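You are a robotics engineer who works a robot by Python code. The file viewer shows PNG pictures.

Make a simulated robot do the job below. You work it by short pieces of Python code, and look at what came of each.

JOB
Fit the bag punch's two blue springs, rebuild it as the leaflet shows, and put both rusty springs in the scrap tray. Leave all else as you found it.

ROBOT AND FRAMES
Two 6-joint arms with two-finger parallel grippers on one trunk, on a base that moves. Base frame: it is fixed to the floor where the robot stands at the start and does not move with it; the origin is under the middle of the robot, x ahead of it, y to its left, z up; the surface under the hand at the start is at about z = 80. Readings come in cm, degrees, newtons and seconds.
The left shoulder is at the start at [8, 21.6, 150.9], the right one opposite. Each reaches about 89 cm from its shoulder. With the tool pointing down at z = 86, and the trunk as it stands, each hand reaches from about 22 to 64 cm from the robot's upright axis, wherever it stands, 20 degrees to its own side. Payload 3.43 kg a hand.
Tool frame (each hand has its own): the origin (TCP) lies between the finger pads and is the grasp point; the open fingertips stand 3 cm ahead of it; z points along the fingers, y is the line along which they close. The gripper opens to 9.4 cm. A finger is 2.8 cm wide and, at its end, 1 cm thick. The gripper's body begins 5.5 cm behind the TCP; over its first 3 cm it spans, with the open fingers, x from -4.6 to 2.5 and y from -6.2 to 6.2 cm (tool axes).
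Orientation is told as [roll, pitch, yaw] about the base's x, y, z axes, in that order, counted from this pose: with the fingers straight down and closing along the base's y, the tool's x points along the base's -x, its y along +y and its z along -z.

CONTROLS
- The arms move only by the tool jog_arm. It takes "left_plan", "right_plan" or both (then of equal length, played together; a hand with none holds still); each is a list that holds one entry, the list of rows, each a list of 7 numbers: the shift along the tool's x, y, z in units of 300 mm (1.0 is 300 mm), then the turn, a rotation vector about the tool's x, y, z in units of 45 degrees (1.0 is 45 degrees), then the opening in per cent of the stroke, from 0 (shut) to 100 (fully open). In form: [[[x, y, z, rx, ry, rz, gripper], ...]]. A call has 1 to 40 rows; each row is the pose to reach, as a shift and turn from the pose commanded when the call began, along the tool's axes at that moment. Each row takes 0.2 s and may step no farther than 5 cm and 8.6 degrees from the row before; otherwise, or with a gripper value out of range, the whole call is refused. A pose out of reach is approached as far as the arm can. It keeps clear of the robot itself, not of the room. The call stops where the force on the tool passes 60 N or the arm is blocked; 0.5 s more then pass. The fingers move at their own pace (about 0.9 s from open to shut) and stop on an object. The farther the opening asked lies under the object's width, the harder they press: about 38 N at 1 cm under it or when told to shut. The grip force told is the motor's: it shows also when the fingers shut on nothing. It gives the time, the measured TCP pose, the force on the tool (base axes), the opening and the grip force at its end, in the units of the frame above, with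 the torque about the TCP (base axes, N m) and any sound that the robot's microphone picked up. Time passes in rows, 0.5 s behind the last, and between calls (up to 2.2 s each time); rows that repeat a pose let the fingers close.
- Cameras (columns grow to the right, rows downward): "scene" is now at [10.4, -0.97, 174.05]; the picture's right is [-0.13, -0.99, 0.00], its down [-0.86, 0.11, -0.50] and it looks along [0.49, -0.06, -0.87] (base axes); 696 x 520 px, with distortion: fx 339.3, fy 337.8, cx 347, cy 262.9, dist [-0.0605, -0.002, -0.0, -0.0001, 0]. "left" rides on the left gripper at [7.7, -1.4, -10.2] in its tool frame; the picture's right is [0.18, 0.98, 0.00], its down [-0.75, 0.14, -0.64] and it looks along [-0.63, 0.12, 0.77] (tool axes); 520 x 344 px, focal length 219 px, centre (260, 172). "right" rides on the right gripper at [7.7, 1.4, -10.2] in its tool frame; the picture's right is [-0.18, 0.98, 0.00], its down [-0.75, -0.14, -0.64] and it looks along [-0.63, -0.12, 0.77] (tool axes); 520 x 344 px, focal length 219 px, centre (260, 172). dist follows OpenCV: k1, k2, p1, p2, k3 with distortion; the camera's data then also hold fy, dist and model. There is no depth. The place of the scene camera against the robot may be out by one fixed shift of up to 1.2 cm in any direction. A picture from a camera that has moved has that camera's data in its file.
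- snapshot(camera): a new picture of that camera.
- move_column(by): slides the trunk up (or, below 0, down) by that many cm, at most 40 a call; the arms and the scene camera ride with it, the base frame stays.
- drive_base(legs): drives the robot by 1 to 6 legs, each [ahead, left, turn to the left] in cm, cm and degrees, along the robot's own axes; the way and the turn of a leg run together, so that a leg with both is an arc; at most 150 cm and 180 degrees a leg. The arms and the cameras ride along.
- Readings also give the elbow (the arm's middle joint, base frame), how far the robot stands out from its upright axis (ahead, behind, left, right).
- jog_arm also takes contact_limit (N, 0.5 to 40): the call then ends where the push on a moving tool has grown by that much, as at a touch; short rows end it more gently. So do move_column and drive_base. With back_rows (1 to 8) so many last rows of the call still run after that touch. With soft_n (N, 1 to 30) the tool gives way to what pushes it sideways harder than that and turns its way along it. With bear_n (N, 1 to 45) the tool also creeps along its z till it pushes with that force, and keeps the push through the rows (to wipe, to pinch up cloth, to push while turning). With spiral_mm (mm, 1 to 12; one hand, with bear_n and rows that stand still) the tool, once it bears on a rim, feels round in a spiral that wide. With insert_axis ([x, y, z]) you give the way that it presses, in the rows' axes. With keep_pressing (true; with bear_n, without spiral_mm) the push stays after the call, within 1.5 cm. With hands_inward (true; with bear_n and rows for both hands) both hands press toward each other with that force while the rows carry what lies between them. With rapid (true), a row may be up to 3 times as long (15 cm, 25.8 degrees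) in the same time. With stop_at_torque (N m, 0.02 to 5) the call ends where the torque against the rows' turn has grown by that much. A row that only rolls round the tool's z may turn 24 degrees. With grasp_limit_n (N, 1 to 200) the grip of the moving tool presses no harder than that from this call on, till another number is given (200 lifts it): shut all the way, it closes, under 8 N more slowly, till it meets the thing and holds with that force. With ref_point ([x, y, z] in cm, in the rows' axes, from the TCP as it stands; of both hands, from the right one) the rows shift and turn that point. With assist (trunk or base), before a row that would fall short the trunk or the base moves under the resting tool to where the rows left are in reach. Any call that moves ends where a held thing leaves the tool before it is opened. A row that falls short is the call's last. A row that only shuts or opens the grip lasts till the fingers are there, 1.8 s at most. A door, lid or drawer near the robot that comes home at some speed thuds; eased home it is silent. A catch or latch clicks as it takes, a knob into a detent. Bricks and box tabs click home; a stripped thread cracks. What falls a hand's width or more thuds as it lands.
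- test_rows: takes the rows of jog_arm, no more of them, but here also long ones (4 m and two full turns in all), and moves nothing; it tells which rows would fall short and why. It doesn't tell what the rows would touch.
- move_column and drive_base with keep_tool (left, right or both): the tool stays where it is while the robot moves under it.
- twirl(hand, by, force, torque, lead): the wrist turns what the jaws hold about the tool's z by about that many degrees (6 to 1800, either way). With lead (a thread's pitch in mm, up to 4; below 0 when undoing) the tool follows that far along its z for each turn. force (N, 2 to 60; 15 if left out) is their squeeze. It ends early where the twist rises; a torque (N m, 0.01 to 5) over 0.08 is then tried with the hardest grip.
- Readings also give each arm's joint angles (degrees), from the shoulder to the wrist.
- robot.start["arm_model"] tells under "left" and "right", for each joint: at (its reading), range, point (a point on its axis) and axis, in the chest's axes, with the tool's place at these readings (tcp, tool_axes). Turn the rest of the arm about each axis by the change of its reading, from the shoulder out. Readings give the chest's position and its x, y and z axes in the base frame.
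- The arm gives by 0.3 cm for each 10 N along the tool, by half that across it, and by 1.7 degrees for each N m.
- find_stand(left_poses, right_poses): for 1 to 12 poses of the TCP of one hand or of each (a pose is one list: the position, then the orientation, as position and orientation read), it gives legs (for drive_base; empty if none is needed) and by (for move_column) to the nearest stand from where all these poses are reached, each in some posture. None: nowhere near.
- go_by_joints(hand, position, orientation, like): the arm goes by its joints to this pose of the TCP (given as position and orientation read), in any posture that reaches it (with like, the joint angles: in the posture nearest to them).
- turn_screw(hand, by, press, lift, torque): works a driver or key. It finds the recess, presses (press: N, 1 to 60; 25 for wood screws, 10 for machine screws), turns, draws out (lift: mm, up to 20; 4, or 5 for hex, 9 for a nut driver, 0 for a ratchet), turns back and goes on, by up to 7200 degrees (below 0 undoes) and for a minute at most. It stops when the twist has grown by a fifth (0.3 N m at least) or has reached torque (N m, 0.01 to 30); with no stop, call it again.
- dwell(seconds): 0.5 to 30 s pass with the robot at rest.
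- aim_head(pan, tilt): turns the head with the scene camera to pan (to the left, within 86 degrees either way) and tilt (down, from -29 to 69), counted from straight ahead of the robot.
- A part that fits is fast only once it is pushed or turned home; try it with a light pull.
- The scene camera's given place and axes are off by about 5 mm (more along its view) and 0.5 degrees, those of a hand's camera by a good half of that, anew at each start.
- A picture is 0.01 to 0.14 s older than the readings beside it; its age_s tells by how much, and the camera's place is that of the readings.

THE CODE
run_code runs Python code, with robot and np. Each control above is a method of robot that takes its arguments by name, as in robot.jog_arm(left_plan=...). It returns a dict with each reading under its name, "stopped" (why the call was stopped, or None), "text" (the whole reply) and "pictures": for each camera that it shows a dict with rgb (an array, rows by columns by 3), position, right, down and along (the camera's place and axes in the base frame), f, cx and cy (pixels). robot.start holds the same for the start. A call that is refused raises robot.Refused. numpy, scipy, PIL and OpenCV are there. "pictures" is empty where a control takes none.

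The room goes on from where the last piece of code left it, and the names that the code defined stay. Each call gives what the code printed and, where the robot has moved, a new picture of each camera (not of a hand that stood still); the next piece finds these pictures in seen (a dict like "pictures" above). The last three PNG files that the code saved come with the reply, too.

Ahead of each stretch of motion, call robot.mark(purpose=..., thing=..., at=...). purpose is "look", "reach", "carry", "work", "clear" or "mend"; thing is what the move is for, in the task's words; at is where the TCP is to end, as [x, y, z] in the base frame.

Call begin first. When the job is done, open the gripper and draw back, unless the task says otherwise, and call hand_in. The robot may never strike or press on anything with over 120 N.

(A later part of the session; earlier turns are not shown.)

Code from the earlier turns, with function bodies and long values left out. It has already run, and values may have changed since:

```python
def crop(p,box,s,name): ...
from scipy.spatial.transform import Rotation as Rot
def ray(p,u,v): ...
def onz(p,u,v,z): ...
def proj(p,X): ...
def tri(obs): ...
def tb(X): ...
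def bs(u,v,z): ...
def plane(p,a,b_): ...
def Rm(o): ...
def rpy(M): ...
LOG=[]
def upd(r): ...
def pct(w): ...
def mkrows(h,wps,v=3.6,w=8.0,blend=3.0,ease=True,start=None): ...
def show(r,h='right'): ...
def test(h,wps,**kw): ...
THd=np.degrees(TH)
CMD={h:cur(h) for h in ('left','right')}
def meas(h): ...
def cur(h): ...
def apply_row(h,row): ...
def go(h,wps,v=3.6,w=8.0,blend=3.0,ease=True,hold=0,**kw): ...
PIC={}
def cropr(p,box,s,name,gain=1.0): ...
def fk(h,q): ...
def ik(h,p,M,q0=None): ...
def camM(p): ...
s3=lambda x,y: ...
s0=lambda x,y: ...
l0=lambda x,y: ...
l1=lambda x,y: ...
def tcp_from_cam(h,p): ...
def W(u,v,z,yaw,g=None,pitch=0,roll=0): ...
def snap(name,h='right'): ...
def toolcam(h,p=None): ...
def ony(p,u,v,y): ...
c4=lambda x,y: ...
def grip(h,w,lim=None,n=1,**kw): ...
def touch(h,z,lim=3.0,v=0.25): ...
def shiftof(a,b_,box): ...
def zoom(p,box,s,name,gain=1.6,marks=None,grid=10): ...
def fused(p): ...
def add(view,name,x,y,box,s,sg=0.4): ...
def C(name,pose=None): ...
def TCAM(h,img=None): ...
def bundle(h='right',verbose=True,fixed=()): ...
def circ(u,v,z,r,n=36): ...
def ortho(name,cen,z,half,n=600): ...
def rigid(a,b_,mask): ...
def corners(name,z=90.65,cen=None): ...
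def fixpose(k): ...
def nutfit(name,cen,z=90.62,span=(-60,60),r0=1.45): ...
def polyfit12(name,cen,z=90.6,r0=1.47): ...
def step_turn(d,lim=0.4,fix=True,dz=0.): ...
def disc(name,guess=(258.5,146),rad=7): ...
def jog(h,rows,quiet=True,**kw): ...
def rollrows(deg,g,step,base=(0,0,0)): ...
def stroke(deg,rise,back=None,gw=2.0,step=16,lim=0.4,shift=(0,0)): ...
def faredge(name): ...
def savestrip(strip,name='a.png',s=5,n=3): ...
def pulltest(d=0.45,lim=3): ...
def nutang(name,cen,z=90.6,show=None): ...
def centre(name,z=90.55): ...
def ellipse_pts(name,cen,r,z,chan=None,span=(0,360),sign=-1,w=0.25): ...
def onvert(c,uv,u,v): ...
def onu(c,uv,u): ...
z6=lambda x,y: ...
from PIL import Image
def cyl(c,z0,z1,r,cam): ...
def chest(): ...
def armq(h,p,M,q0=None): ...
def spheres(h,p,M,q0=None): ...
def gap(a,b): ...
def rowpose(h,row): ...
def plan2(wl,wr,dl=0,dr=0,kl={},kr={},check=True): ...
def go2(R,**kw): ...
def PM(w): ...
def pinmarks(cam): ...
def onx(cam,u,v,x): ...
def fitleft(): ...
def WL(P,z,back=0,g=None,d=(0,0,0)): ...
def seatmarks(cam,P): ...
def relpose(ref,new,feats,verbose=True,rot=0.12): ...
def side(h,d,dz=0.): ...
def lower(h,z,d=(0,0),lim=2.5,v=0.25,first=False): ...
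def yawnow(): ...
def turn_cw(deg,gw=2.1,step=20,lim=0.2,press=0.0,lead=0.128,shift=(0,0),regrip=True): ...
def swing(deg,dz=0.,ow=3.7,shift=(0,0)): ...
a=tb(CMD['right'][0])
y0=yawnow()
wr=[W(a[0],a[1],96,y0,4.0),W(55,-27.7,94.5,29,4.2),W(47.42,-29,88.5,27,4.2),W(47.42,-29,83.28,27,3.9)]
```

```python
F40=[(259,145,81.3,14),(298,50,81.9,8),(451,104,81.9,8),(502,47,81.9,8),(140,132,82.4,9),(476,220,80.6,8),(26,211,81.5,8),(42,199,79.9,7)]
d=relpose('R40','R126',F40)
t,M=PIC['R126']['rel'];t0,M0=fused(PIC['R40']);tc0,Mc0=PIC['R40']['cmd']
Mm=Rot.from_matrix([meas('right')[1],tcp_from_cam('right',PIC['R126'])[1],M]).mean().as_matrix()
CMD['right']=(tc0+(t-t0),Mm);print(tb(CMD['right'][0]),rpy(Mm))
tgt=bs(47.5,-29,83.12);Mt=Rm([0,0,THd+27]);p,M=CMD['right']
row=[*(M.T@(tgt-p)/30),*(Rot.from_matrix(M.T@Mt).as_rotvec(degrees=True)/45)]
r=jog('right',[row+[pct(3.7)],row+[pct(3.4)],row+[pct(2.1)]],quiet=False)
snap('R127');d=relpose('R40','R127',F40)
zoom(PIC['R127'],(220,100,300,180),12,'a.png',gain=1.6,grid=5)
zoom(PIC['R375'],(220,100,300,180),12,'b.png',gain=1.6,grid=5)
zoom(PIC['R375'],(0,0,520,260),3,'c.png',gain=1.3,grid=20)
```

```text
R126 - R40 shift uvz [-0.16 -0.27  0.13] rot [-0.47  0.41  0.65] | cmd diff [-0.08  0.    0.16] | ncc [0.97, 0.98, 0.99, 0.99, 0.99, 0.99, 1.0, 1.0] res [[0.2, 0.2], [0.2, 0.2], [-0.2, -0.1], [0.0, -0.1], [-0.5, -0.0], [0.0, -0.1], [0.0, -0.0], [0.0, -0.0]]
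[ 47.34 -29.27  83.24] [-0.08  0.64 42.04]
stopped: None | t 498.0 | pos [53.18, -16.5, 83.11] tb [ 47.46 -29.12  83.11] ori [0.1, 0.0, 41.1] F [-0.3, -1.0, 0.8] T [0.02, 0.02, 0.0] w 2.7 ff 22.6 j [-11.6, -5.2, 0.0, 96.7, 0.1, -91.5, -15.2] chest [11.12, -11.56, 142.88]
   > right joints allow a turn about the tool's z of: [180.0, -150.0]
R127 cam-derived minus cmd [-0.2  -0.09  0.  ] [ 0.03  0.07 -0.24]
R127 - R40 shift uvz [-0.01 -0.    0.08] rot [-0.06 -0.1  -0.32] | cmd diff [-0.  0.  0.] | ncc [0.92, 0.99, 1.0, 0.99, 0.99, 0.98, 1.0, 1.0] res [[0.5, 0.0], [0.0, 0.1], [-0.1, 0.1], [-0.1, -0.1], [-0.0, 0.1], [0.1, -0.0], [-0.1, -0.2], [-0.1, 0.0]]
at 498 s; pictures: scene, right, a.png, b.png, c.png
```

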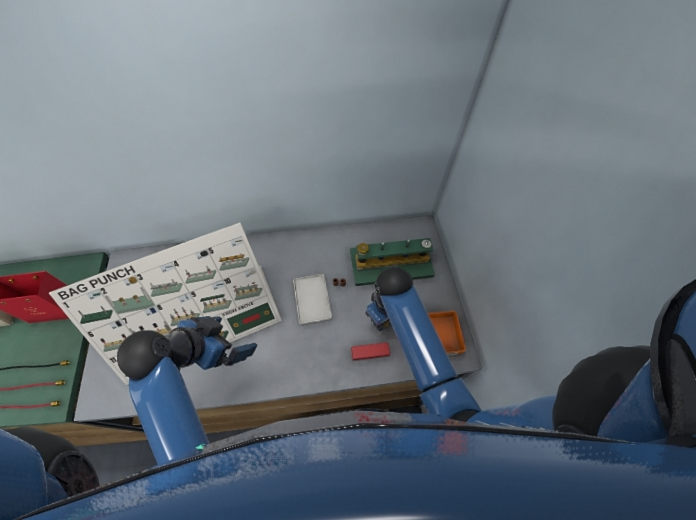

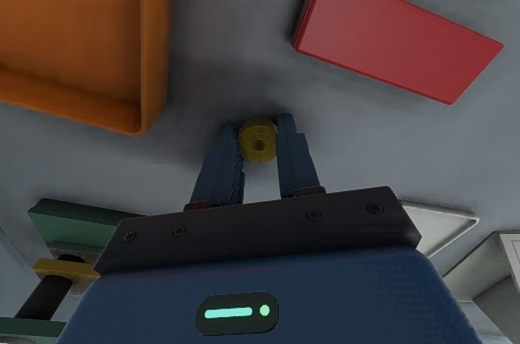

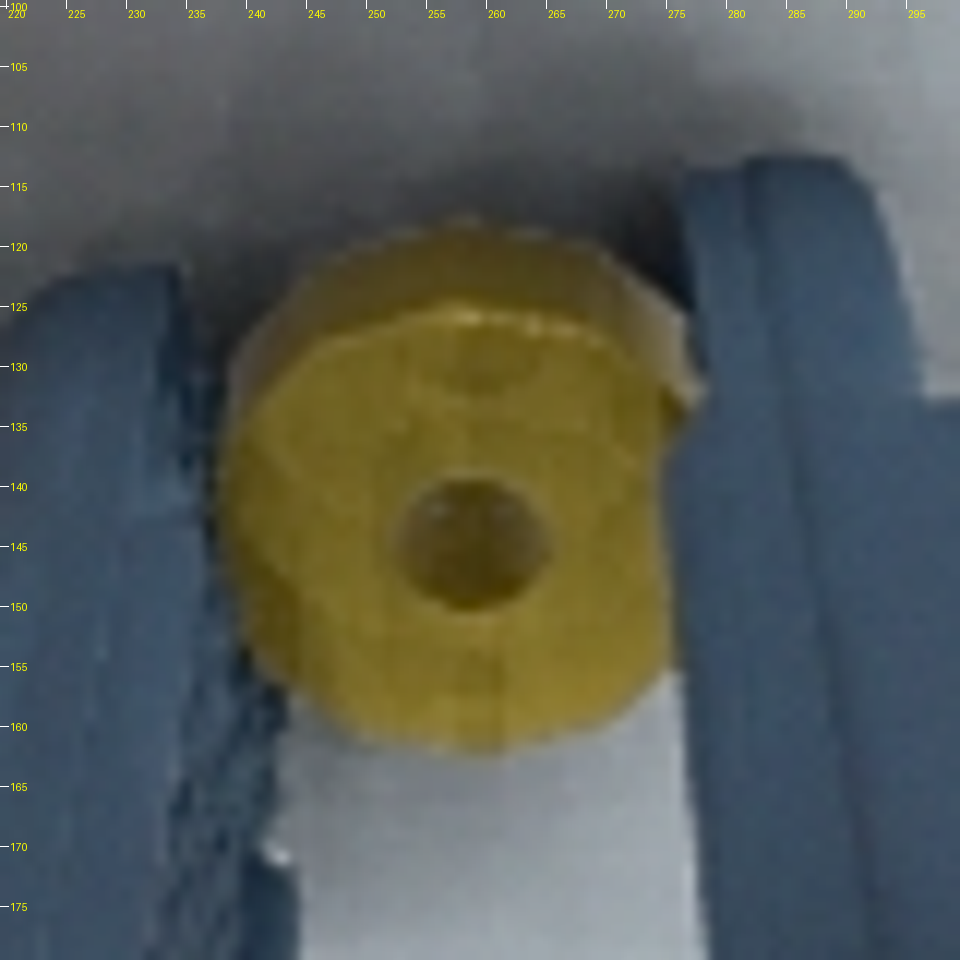

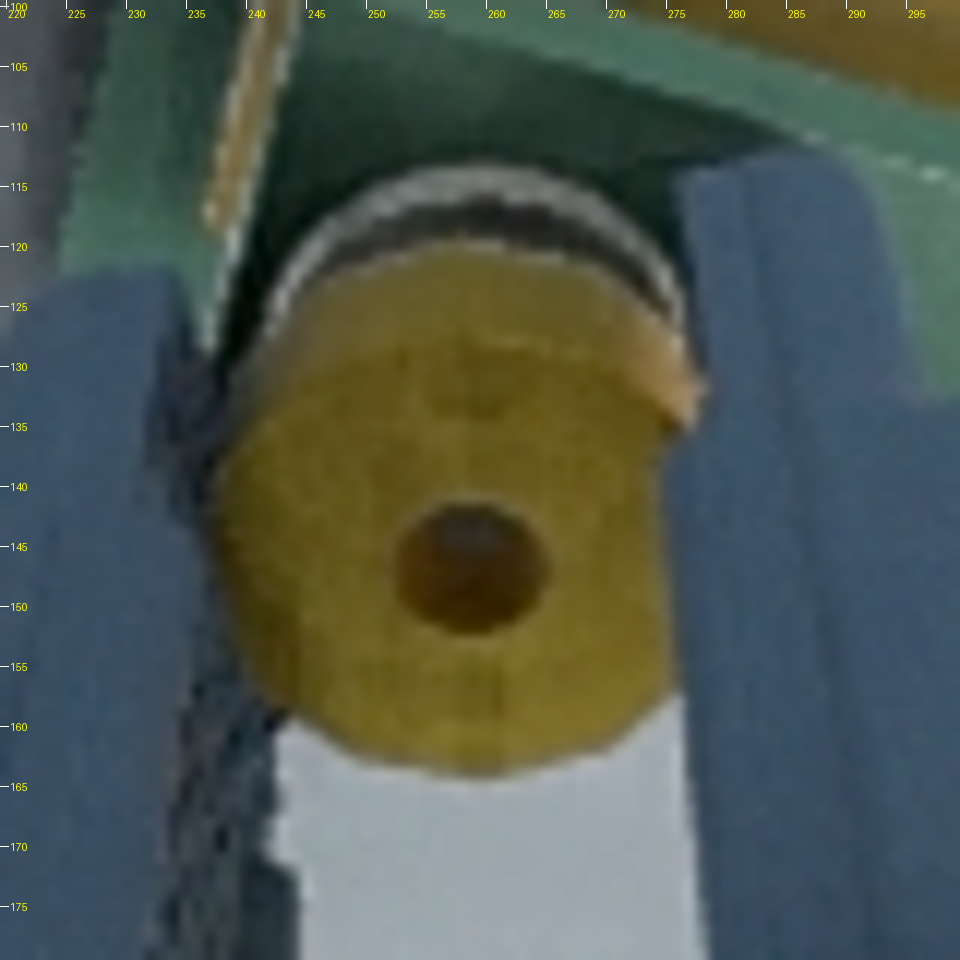

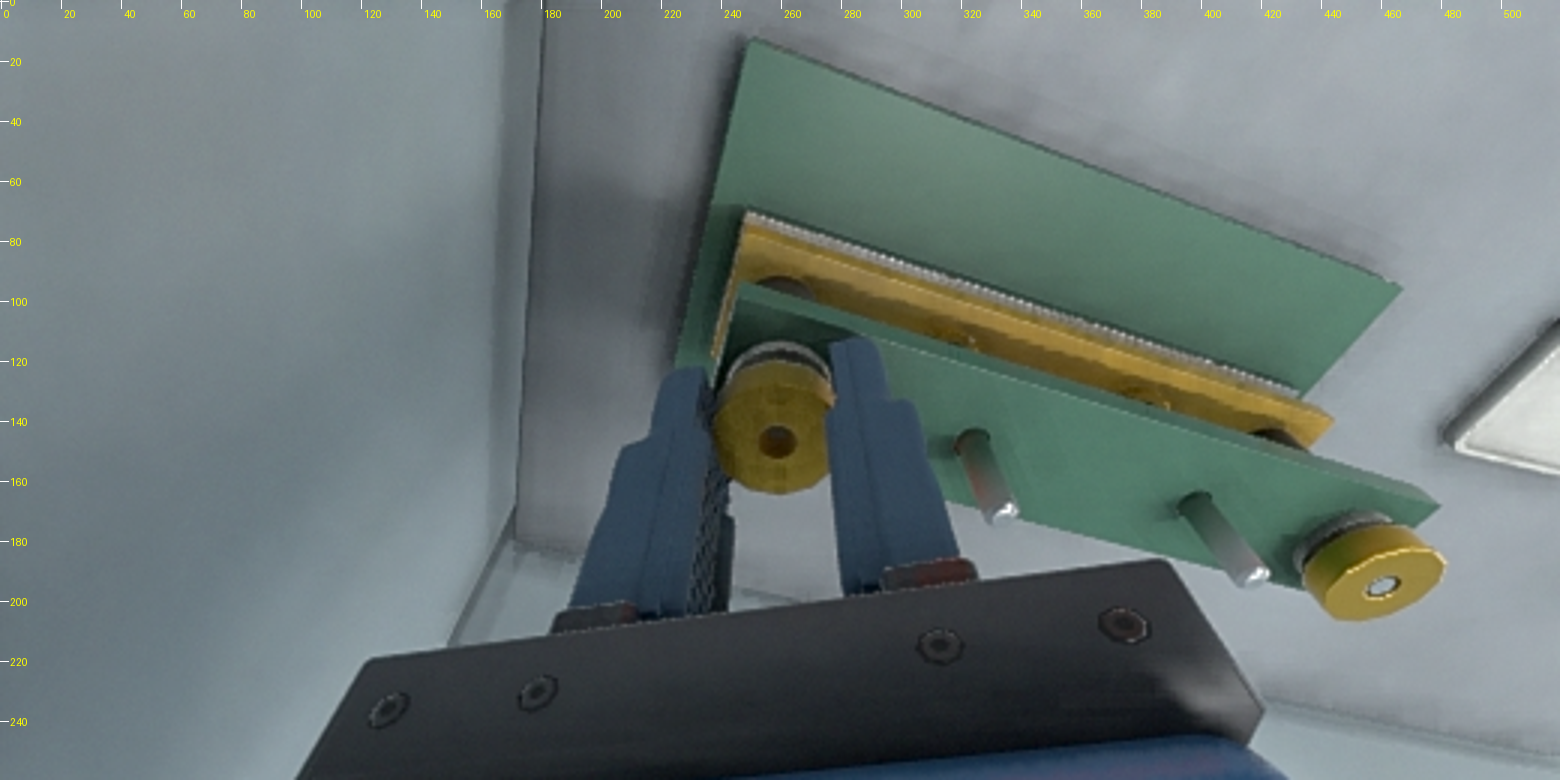

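```python
robot.mark(purpose='carry',thing='right thumb nut, onto the right stud',at=[float(x) for x in bs(65.08,-43.55,93.2)])
r=go('right',[W(47.5,-29,90,27),W(58,-39,96.6,27),W(65.1,-43.53,96.9,27),W(65.1,-43.53,94.45,27)],v=3.0,blend=2.8)
snap('R128')
F375=[(250,13,81.5,8),(466,96,81.5,8),(249,71,82.3,7),(443,140,84.0,7),(460,194,90.6,10),(333,170,91.85,8),(417,190,91.85,8),(324,146,88.95,7),(398,167,88.95,7),(484,146,80.6,8)]
d=relpose('R375','R128',F375)
for n in('R372','R373','R374','R38'): d=relpose('R375',n,F375)
zoom(PIC['R128'],(220,100,300,180),12,'a.png',gain=1.6,grid=5)
```

```text
stopped: None | t 501.0 | pos [73.85, -26.16, 94.4] tb [ 65.1  -43.59  94.4 ] ori [0.0, 0.0, 41.0] F [0.3, 0.0, 0.3] T [0.01, 0.01, 0.0] w 2.7 ff 22.3 j [9.3, 23.9, 0.0, 79.3, 0.0, -103.2, -36.1] chest [11.11, -11.55, 142.88]
   > right joints allow a turn about the tool's z of: [200.0, -130.0]
   meas-cmd [ 0.02 -0.06 -0.05] [ 0.   0.  -0.3]
R128 cam-derived minus cmd [-0.15 -0.08 -0.08] [ 0.01  0.02 -0.24]
R128 - R375 shift uvz [-0.13 -0.01  1.46] rot [-0.14 -0.3  -0.5 ] | cmd diff [0.06 0.04 1.54] | ncc [0.99, 0.78, 0.98, 0.97, 0.96, 0.96, 0.95, 0.98, 0.98, 0.99] res [[-0.2, -0.1], [0.1, 0.2], [0.1, 0.2], [0.5, -0.0], [-0.2, 0.2], [-0.1, -0.5], [0.9, -0.5], [-0.1, 0.2], [0.1, -0.0], [-0.6, 0.3]]
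R372 - R375 shift uvz [-0.03  0.03 -0.15] rot [-0.27 -0.16  0.22] | cmd diff [ 0.    0.   -0.19] | ncc [1.0, 0.99, 0.99, 0.99, 0.98, 0.99, 0.99, 0.98, 0.99, 0.99] res [[-0.0, 0.2], [-0.0, -0.0], [-0.0, -0.1], [-0.1, -0.0], [0.2, -0.0], [-0.1, -0.0], [0.2, -0.0], [-0.0, -0.0], [-0.1, -0.0], [-0.1, -0.0]]
R373 - R375 shift uvz [-0.02  0.04 -0.09] rot [-0.33 -0.17  0.07] | cmd diff [ 0.    0.   -0.12] | ncc [0.99, 0.99, 0.99, 0.99, 0.98, 0.99, 0.99, 0.99, 0.99, 0.99] res [[-0.0, 0.0], [-0.2, 0.2], [-0.0, -0.2], [-0.0, -0.0], [-0.0, -0.0], [-0.0, 0.0], [0.2, 0.0], [-0.0, 0.0], [-0.0, -0.0], [0.0, -0.0]]
R374 - R375 shift uvz [-0.07 -0.03 -0.04] rot [-0.14 -0.24 -0.05] | cmd diff [ 0.    0.   -0.06] | ncc [0.99, 0.99, 0.99, 0.99, 0.98, 0.99, 0.99, 0.99, 0.99, 0.99] res [[-0.0, 0.0], [-0.2, 0.2], [-0.0, -0.2], [0.0, -0.0], [-0.0, -0.0], [-0.0, 0.0], [0.2, -0.0], [-0.0, 0.0], [-0.0, -0.0], [0.0, -0.1]]
R38 - R375 shift uvz [-0.04 -0.01  0.39] rot [-0.03 -0.04 -0.19] | cmd diff [0.   0.   0.45] | ncc [1.0, 0.99, 0.99, 0.99, 0.97, 0.98, 0.99, 0.98, 0.99, 0.99] res [[0.1, 0.1], [-0.0, 0.0], [-0.1, -0.2], [0.0, 0.0], [0.0, -0.0], [0.1, -0.1], [0.1, -0.0], [-0.1, 0.2], [-0.2, -0.0], [-0.0, 0.0]]
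at 501 s; pictures: scene, right, a.png
```

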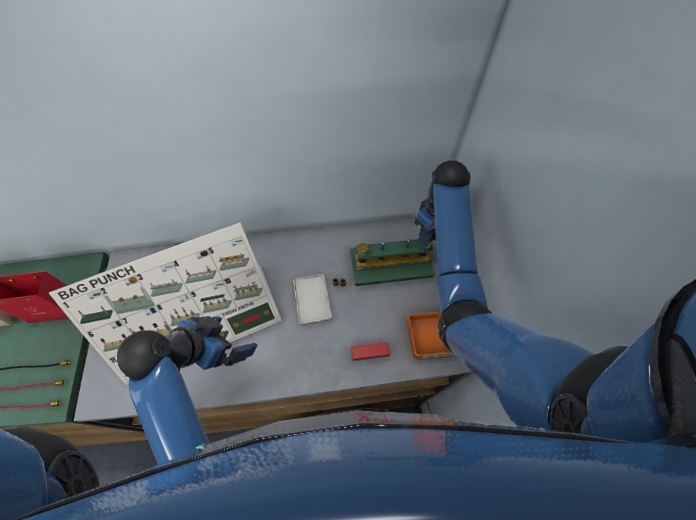

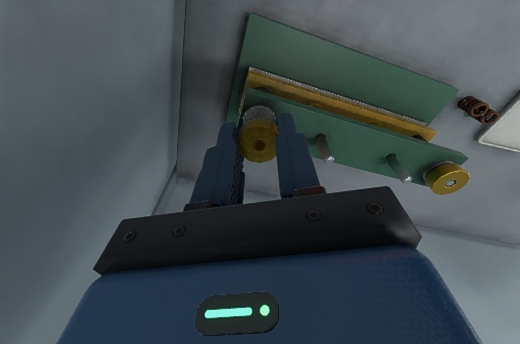

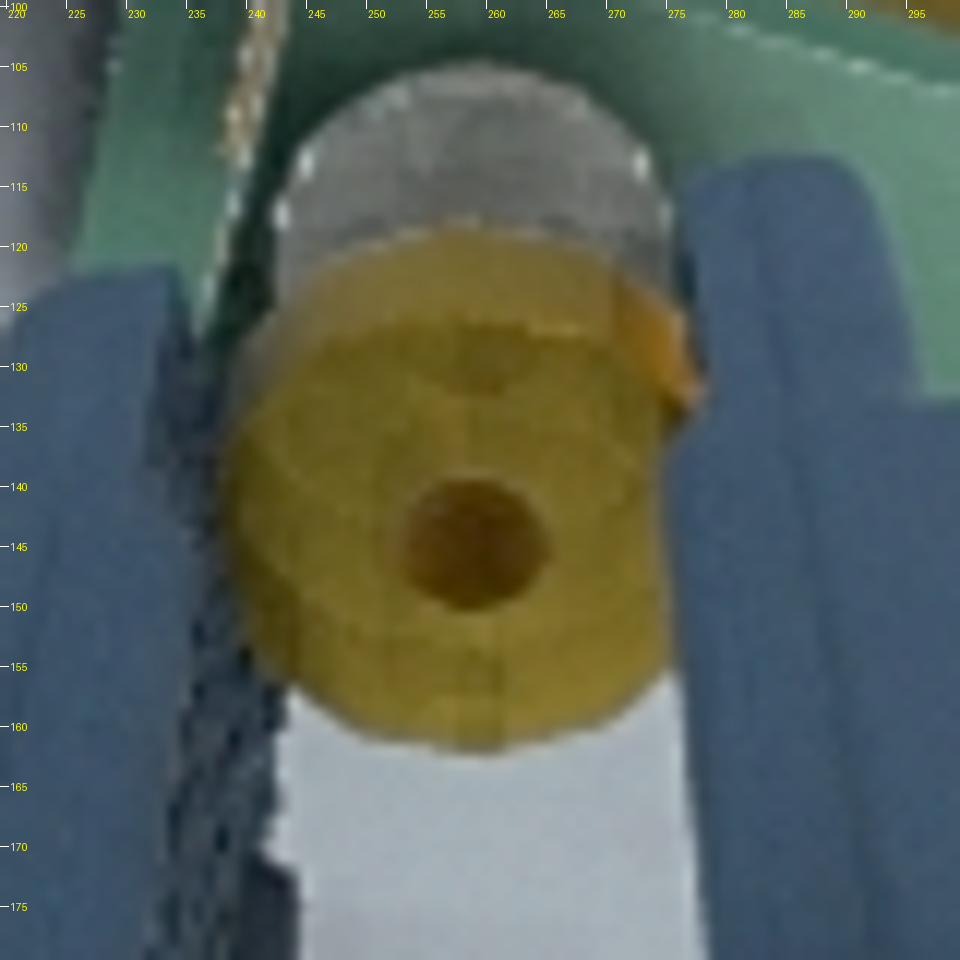

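```python
r=lower('right',92.85,(0.07,0.01),lim=6,v=0.22,first=True)
snap('R129');d=relpose('R375','R129',F375)
zoom(PIC['R129'],(220,100,300,180),12,'a.png',gain=1.6,grid=5)
```

```text
stopped: stopped in row 9 (right hand): the force on the tool changed | t 503.6 tb [ 65.09 -43.54  93.2 ] F [1.0, 0.3, 1.4] T [0.01, 0.06, -0.03] w 2.7 cmd [ 65.17 -43.52  93.24] []
R129 cam-derived minus cmd [-0.14 -0.11 -0.06] [ 0.   -0.02 -0.32]
R129 - R375 shift uvz [-0.08  0.02  0.22] rot [-0.14 -0.29 -0.49] | cmd diff [0.13 0.05 0.34] | ncc [0.99, 0.72, 0.99, 0.98, 0.94, 0.99, 0.99, 0.98, 0.97, 0.99] res [[-0.1, 0.1], [0.2, 0.3], [-0.1, 0.0], [0.2, -0.2], [-0.3, 0.3], [-0.2, -0.5], [0.7, -0.3], [0.1, 0.2], [0.3, 0.0], [-0.5, 0.3]]
at 504 s; pictures: scene, right, a.png
```

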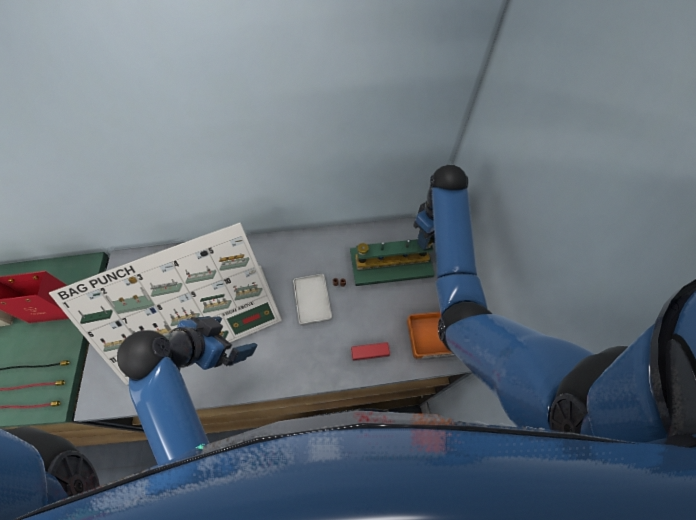

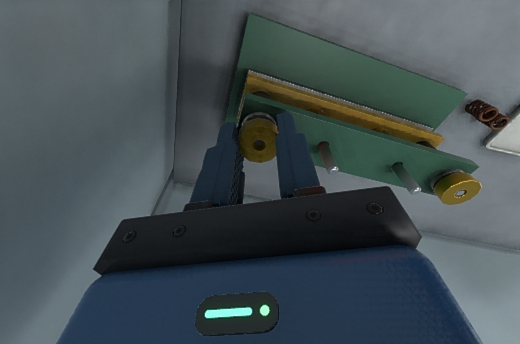

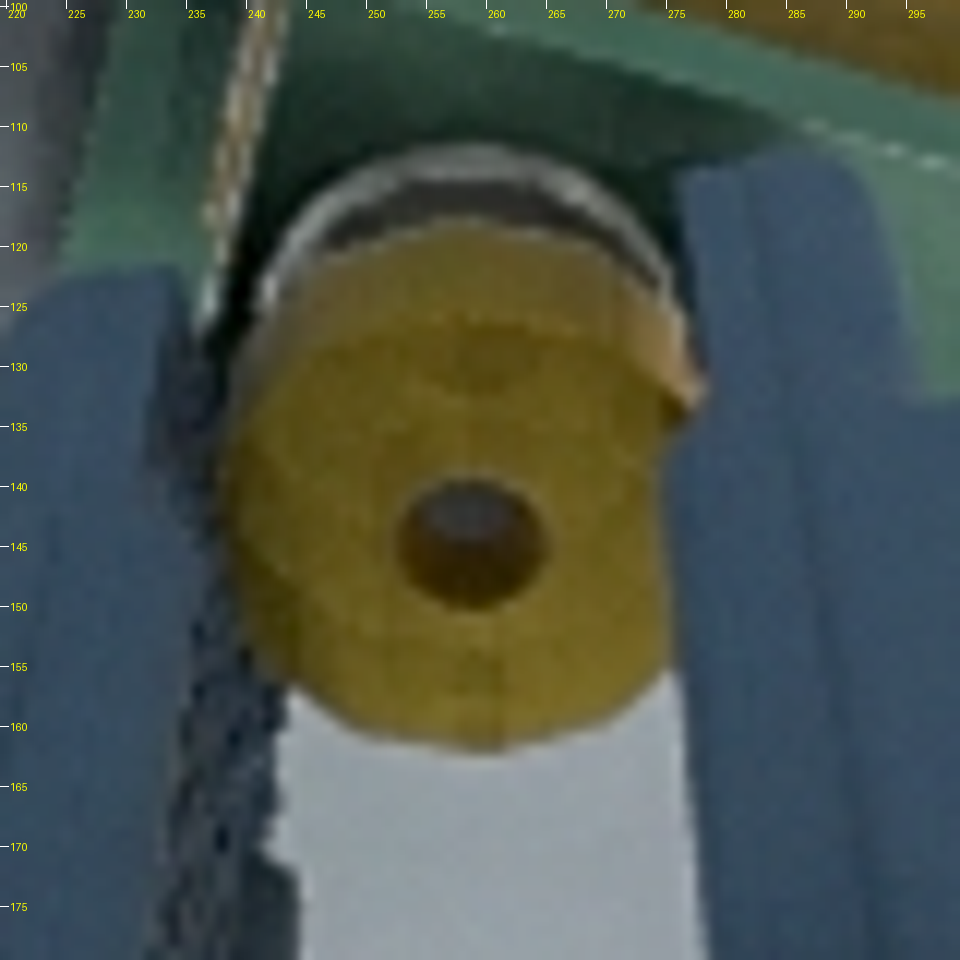

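```python
robot.mark(purpose='work',thing='right thumb nut, screw it down',at=[float(x) for x in bs(65.15,-43.53,92.6)])
r=turn_cw(202,step=16,lim=0.15,press=0.08,regrip=False)
ims=[]
def strip(n): snap(n);ims.append(np.array(Image.fromarray(PIC[n]['rgb'][105:170,230:290]).resize((420,455),Image.BICUBIC)))
strip('R130')
if r['stopped'] is None:
  for k in range(2):
    r=swing(210,dz=0.0)
    assert r['stopped'] is None
    r=turn_cw(210,step=22,lim=0.2);strip('R131_%d'%k)
    if r['stopped']: break
Image.fromarray((255*np.clip(np.hstack(ims)/255.*1.6,0,1)**.8).astype(np.uint8)).save('a.png')
```

```text
t 506.8 tb [ 65.16 -43.61  93.03] cmd [ 65.17 -43.52  93.09] yaw -175.0 F [-1.2, 1.9, 2.8] T [0.05, 0.04, 0.03] w 2.7 ff 22.0 []
R130 cam-derived minus cmd [-0.06 -0.05  0.05] [-0.04 -0.1  -0.31]
t 513.0 tb [ 65.03 -43.45  92.84] cmd [ 65.17 -43.52  93.01] yaw -175.0 F [-1.9, 1.0, 0.3] T [0.0, 0.03, 0.03] w 2.87 ff 28.7 []
R131_0 cam-derived minus cmd [-0.05 -0.09 -0.28] [ 0.08  0.06 -0.22]
t 519.6 tb [ 65.07 -43.44  92.82] cmd [ 65.17 -43.52  92.94] yaw -175.0 F [-0.5, -0.7, 0.3] T [0.01, 0.0, 0.02] w 2.87 ff 30.8 []
R131_1 cam-derived minus cmd [-0.1  -0.09 -0.11] [-0.02 -0.16 -0.28]
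at 520 s; pictures: scene, right, a.png
```

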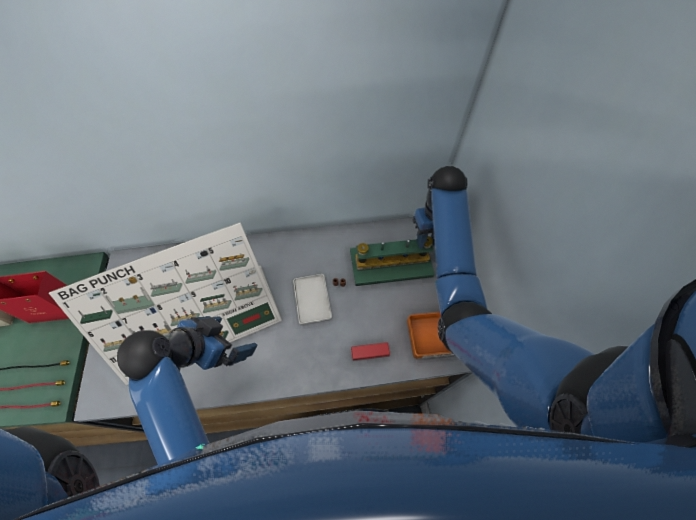

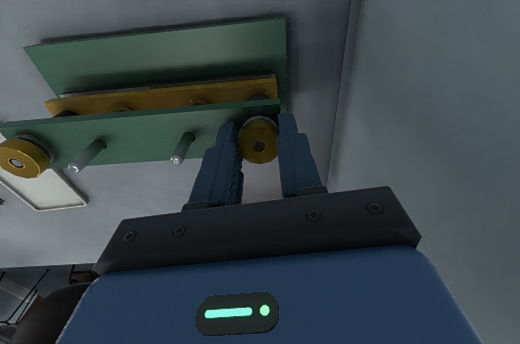

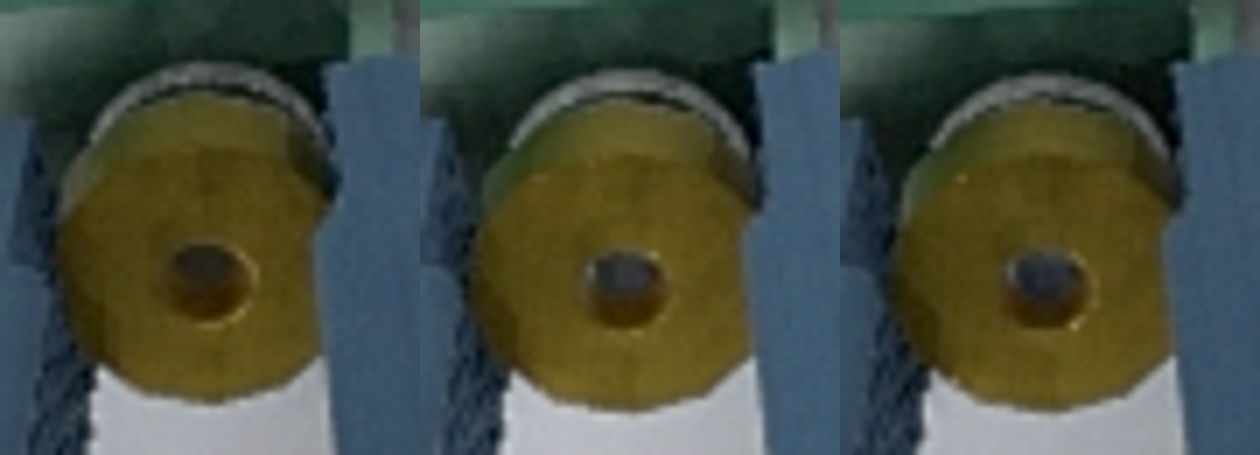

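```python
ims=[]
for k in range(3):
    r=swing(210,dz=0.0)
    assert r['stopped'] is None
    r=turn_cw(210,step=22,lim=0.25);strip('R132_%d'%k)
    if r['stopped']: break
Image.fromarray((255*np.clip(np.hstack(ims)/255.*1.6,0,1)**.8).astype(np.uint8)).save('a.png')
```

```text
t 525.9 tb [ 65.14 -43.5   92.7 ] cmd [ 65.17 -43.52  92.87] yaw -175.0 F [-0.8, 3.8, 0.0] T [-0.01, 0.0, 0.03] w 2.72 ff 24.1 []
R132_0 cam-derived minus cmd [-0.03  0.02 -0.2 ] [ 0.11 -0.29 -0.23]
t 532.2 tb [ 65.21 -43.47  92.66] cmd [ 65.17 -43.52  92.79] yaw -175.0 F [0.6, 2.8, 0.4] T [-0.02, 0.05, 0.03] w 2.84 ff 28.7 []
R132_1 cam-derived minus cmd [ 0.05 -0.08 -0.33] [ 0.03 -0.41 -0.28]
t 538.5 tb [ 65.11 -43.46  92.55] cmd [ 65.17 -43.52  92.72] yaw -175.0 F [-1.1, 2.7, 0.3] T [-0.03, -0.02, 0.06] w 2.89 ff 31.1 []
R132_2 cam-derived minus cmd [ 0.06 -0.09 -0.17] [-0.14 -0.37 -0.19]
at 538 s; pictures: scene, a.png
```

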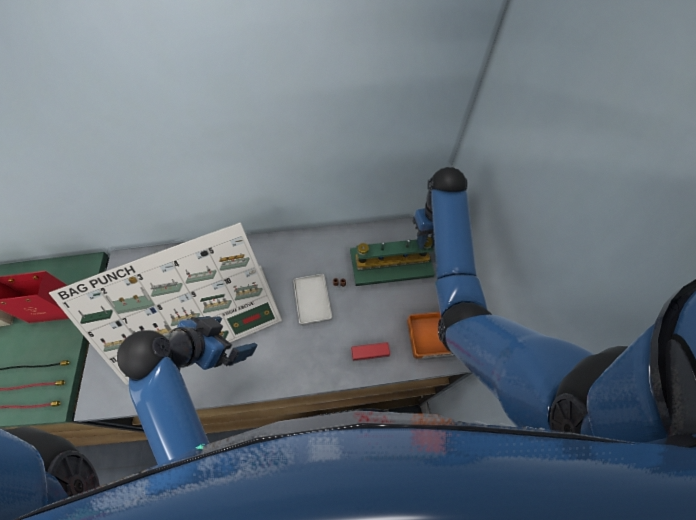

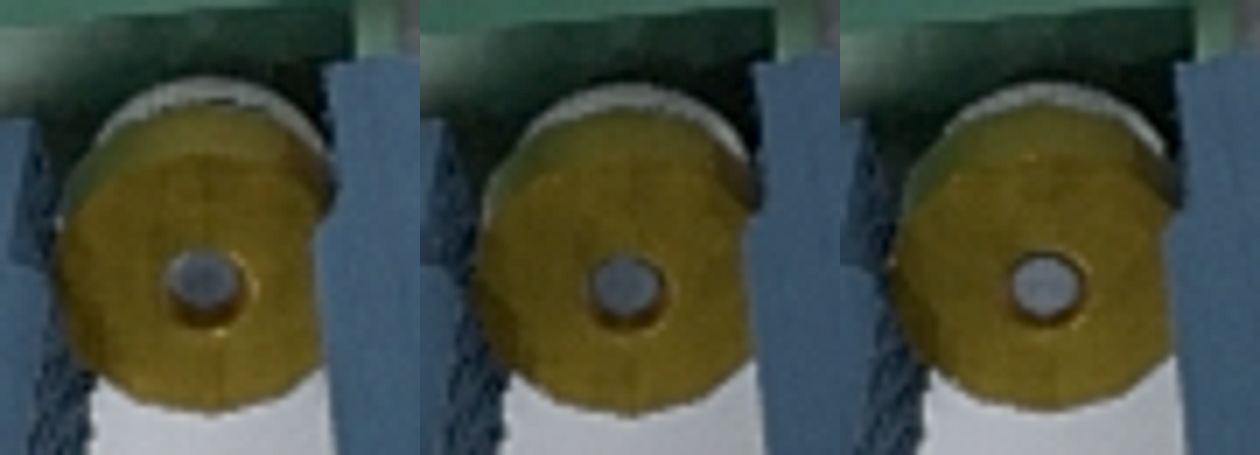

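```python
r=swing(210,dz=0.03,shift=(0,0.03))
angs=np.cumsum([8,13,13,12,10,8]+[6]*22);g=pct(1.65)
rows=[[0,0,0,0,0,0,g]]+[[0,0,0.128*a/360/30,0,0,a/45,g] for a in angs]
p0,M0=CMD['right'];r=jog('right',rows,quiet=False,stop_at_torque=0.47)
if r['stopped']:
    rv=Rot.from_matrix(M0.T@meas('right')[1]).as_rotvec(degrees=True)[2]%360;print('turned',rv)
    apply_row('right',[0,0,0.128*rv/360/30,0,0,rv/45])
snap('R133')
zoom(PIC['R133'],(220,100,300,180),12,'a.png',gain=1.6,grid=5)
```

```text
stopped: stopped in row 29 (right hand): the torque grew by the amount asked; the commanded pose is now the measured one | t 548.4 | pos [73.93, -25.99, 92.46] tb [ 65.22 -43.45  92.46] ori [0.0, 0.0, -140.8] F [0.0, 0.6, 1.7] T [0.04, -0.03, -0.16] w 2.69 ff 38.0 j [9.1, 23.8, 0.0, 76.1, 0.0, -99.8, 145.9] chest [11.34, -11.58, 142.79]
   > right joints allow a turn about the tool's z of: [20.0, -310.0]
   > stopped in row 29 (right hand): the torque grew by the amount asked; the commanded pose is now the measured one
turned 190.10000000000002
R133 cam-derived minus cmd [ 0.05  0.06 -0.24] [-0.   -0.08 -0.01]
at 548 s; pictures: scene, right, a.png
```

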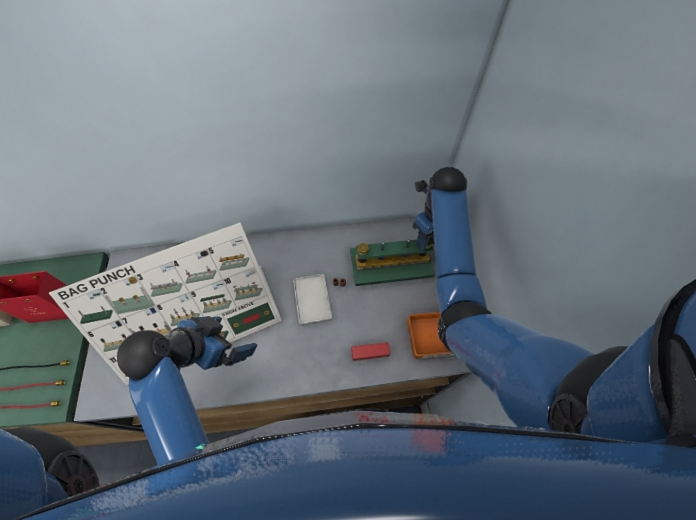

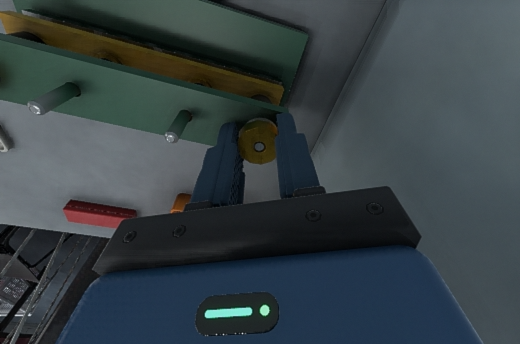

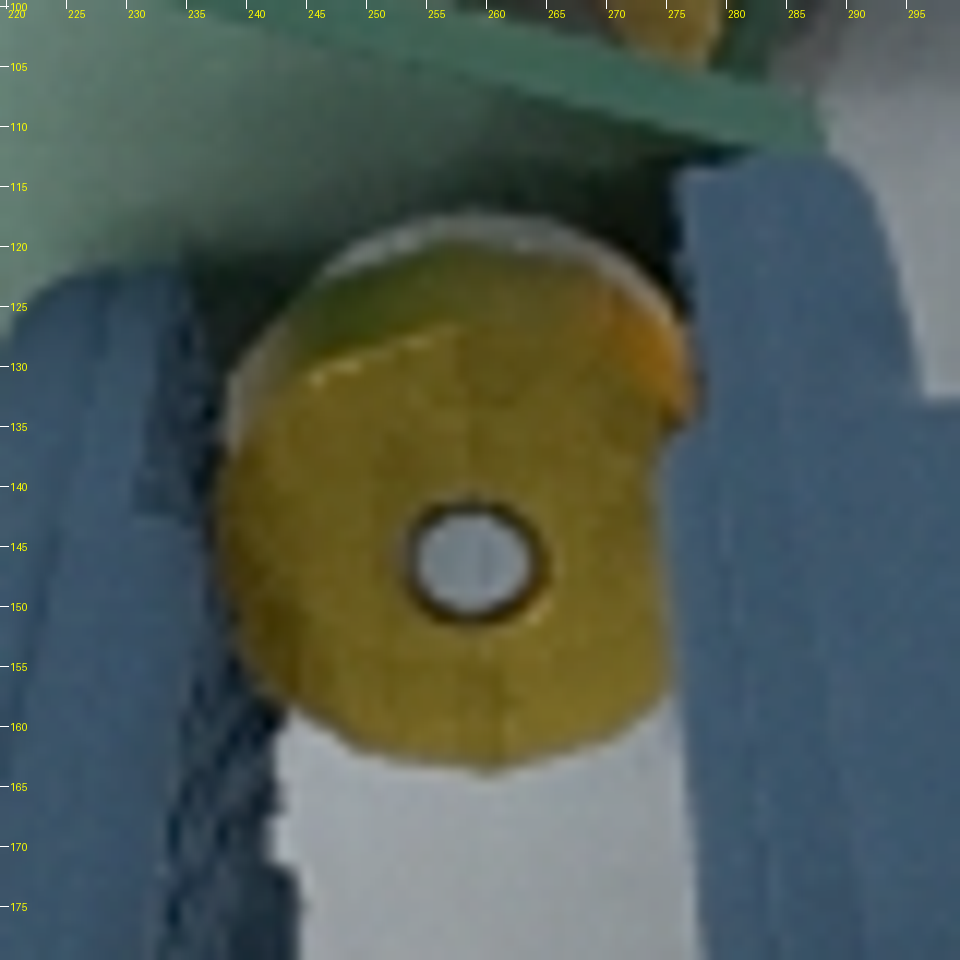

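```python
r=turn_cw(10,gw=1.65,step=4,lim=0.95,regrip=False)
print([l for l in r['text'].split('\n') if not l.startswith(('time_s','left_','right_','trunk','robot x','stands','chest','head'))])
snap('R134')
zoom(PIC['R134'],(220,100,300,180),12,'a.png',gain=1.6,grid=5)
for n in('R4','R5','R6','R7','R8'): print(n,tb(PIC[n]['cmd'][0]),tb(PIC[n]['meas'][0]),round(rpy(PIC[n]['cmd'][1])[2]-THd,1),PIC[n]['w'])
zoom(PIC['R6'],(0,0,520,260),3,'b.png',gain=1.3,grid=20)
zoom(PIC['R7'],(0,0,520,260),3,'c.png',gain=1.3,grid=20)
```

```text
t 549.8 tb [ 65.21 -43.46  92.46] cmd [ 65.17 -43.49  92.67] yaw -165.1 F [0.1, -0.2, 1.0] T [0.0, 0.03, 0.59] w 2.81 ff 38.2 []
["right joints allow a turn about the tool's z of: [10.0, -320.0]"]
R134 cam-derived minus cmd [ 0.01  0.05 -0.22] [ 0.1  -0.12  1.32]
R4 [ 65.55 -34.05  98.5 ] [ 65.63 -34.09  98.38] -90.0 6.0
R5 [ 65.18 -34.6   93.8 ] [ 65.28 -34.61  93.76] -90.7 4.79
R6 [ 65.18 -34.6   93.8 ] [ 65.23 -34.6   93.79] -90.7 3.16
R7 [ 65.18 -34.6   97.  ] [ 65.32 -34.61  96.91] -90.7 3.16
R8 [ 40.   -24.    83.09] [ 39.9  -23.93  83.11] -90.7 3.16
at 550 s; pictures: scene, right, a.png, b.png, c.png
```

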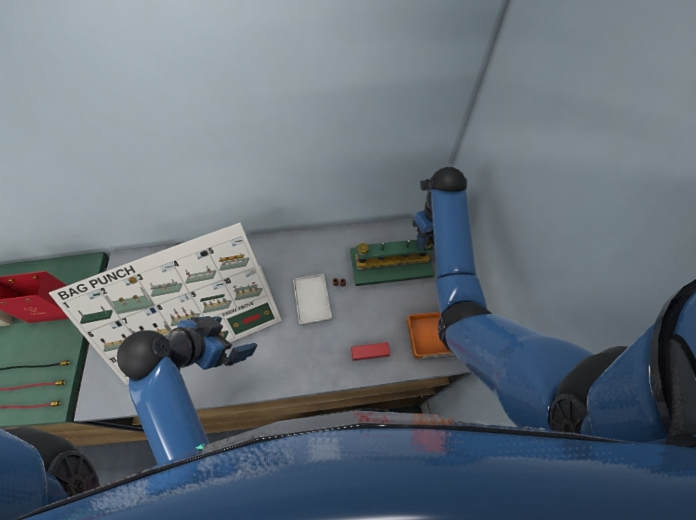

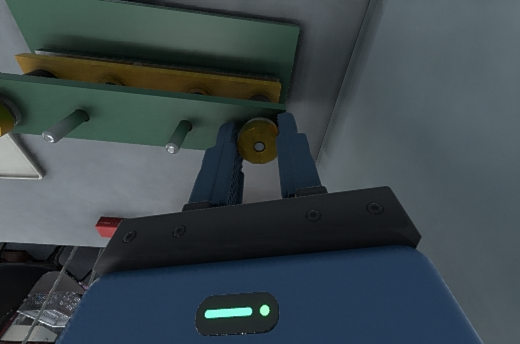

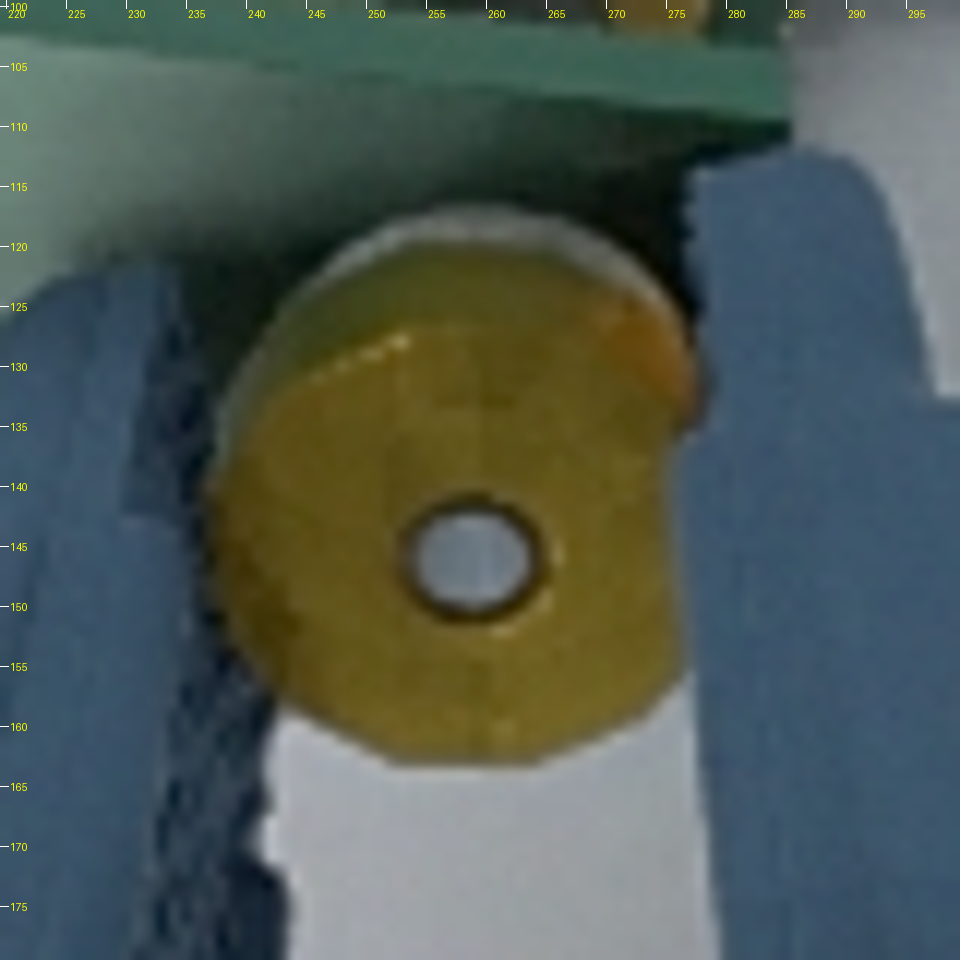

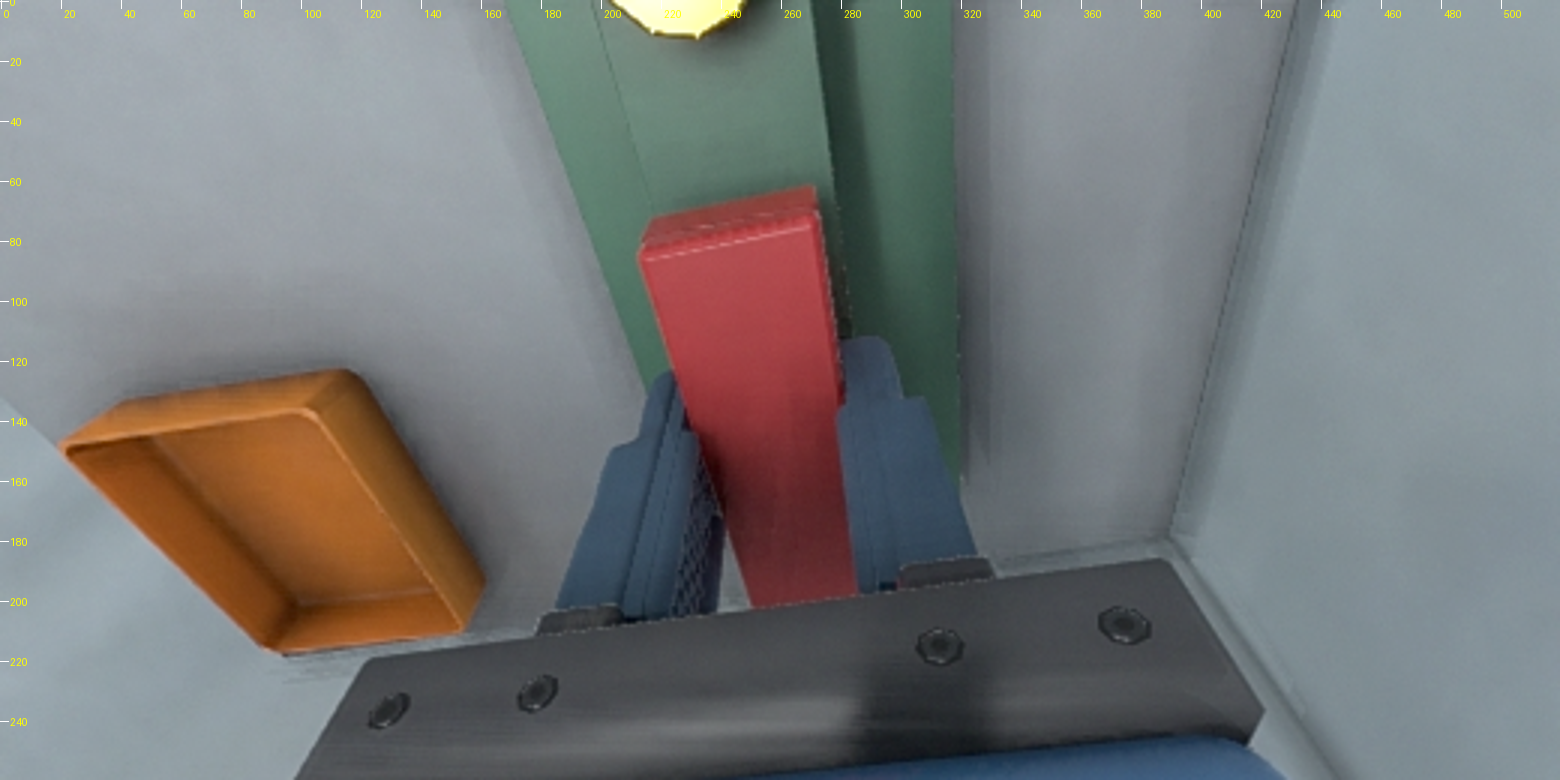

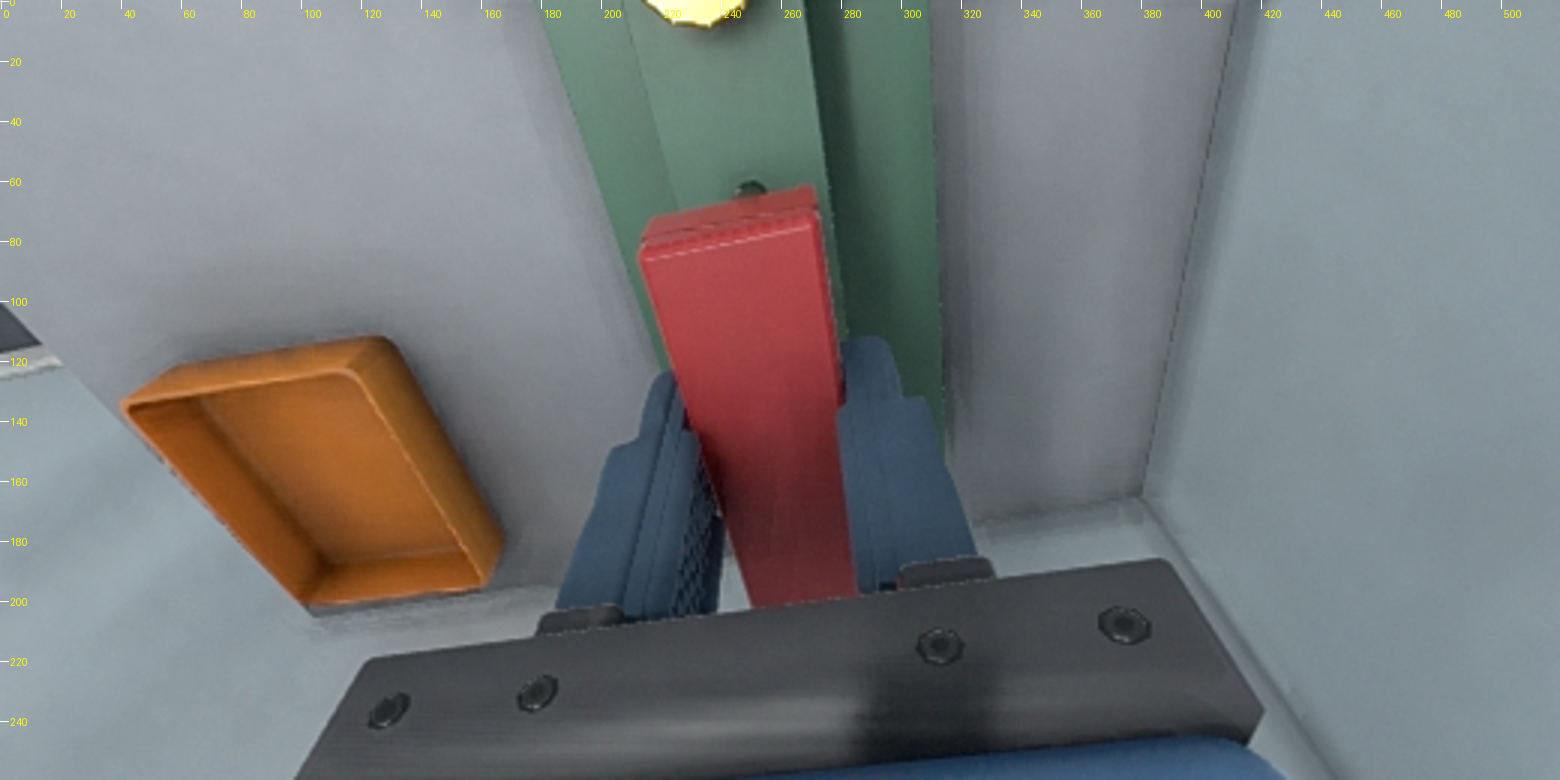

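```python
CMD['right']=(CMD['right'][0]+[0.03,0.03,-0.15],CMD['right'][1])
a=tb(CMD['right'][0]);y0=yawnow()
robot.mark(purpose='clear',thing='right thumb nut',at=[float(x) for x in bs(a[0],a[1],96.3)])
jog('right',[[0,0,0,0,0,0,pct(3.9)]])
snap('R135')
robot.mark(purpose='reach',thing='red handle',at=[float(x) for x in bs(40,-24,83.15)])
wr=[W(a[0],a[1],96.6,y0,4.0),W(54,-35,95,-135,4.6),W(40,-24,88.5,-90.7,4.9),W(40,-24,83.3,-90.7,4.6)]
_=plan2(None,wr,kr=dict(v=3.2,blend=2.3));test('right',wr,v=3.2,blend=2.3)
r=go('right',wr,v=3.2,blend=2.3)
snap('R136')
zoom(PIC['R136'],(0,0,520,260),3,'a.png',gain=1.3,grid=20)
zoom(PIC['R8'],(0,0,520,260),3,'b.png',gain=1.3,grid=20)
```

```text
R135 cam-derived minus cmd [ 0.08 -0.18 -0.08] [-0.07 -0.08  0.42]
rows {'left': 1, 'right': 15} gap [36.1, 35.8, 35.2, 34.6, 33.8, 32.9, 31.7, 29.1, 25.5, 22.2, 19.1, 16.7, 15.8, 15.9, 16.0] wall 1.2 ikerr 0.0 q [ 19. -24.   0. 136.  26. -96. -54.] [-26. -14.   0. 105.   0. -91. 117.]
15 rows; every row is in reach
stopped: None | t 554.3 | pos [44.6, -13.52, 83.1] tb [ 39.88 -24.12  83.1 ] ori [0.1, -0.3, -75.9] F [-0.5, 0.3, -1.6] T [-0.02, 0.02, 0.01] w 4.58 ff 0.1 j [-25.7, -14.3, 0.0, 105.4, -0.3, -90.9, 115.9] chest [11.36, -11.6, 142.79]
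   > right joints allow a turn about the tool's z of: [50.0, -280.0]
   meas-cmd [-0.09 -0.14 -0.2 ] [-0.27 -0.17  0.5 ]
R136 cam-derived minus cmd [-0.11 -0.12 -0.09] [-0.12 -0.19  0.42]
at 554 s; pictures: scene, right, a.png, b.png
```

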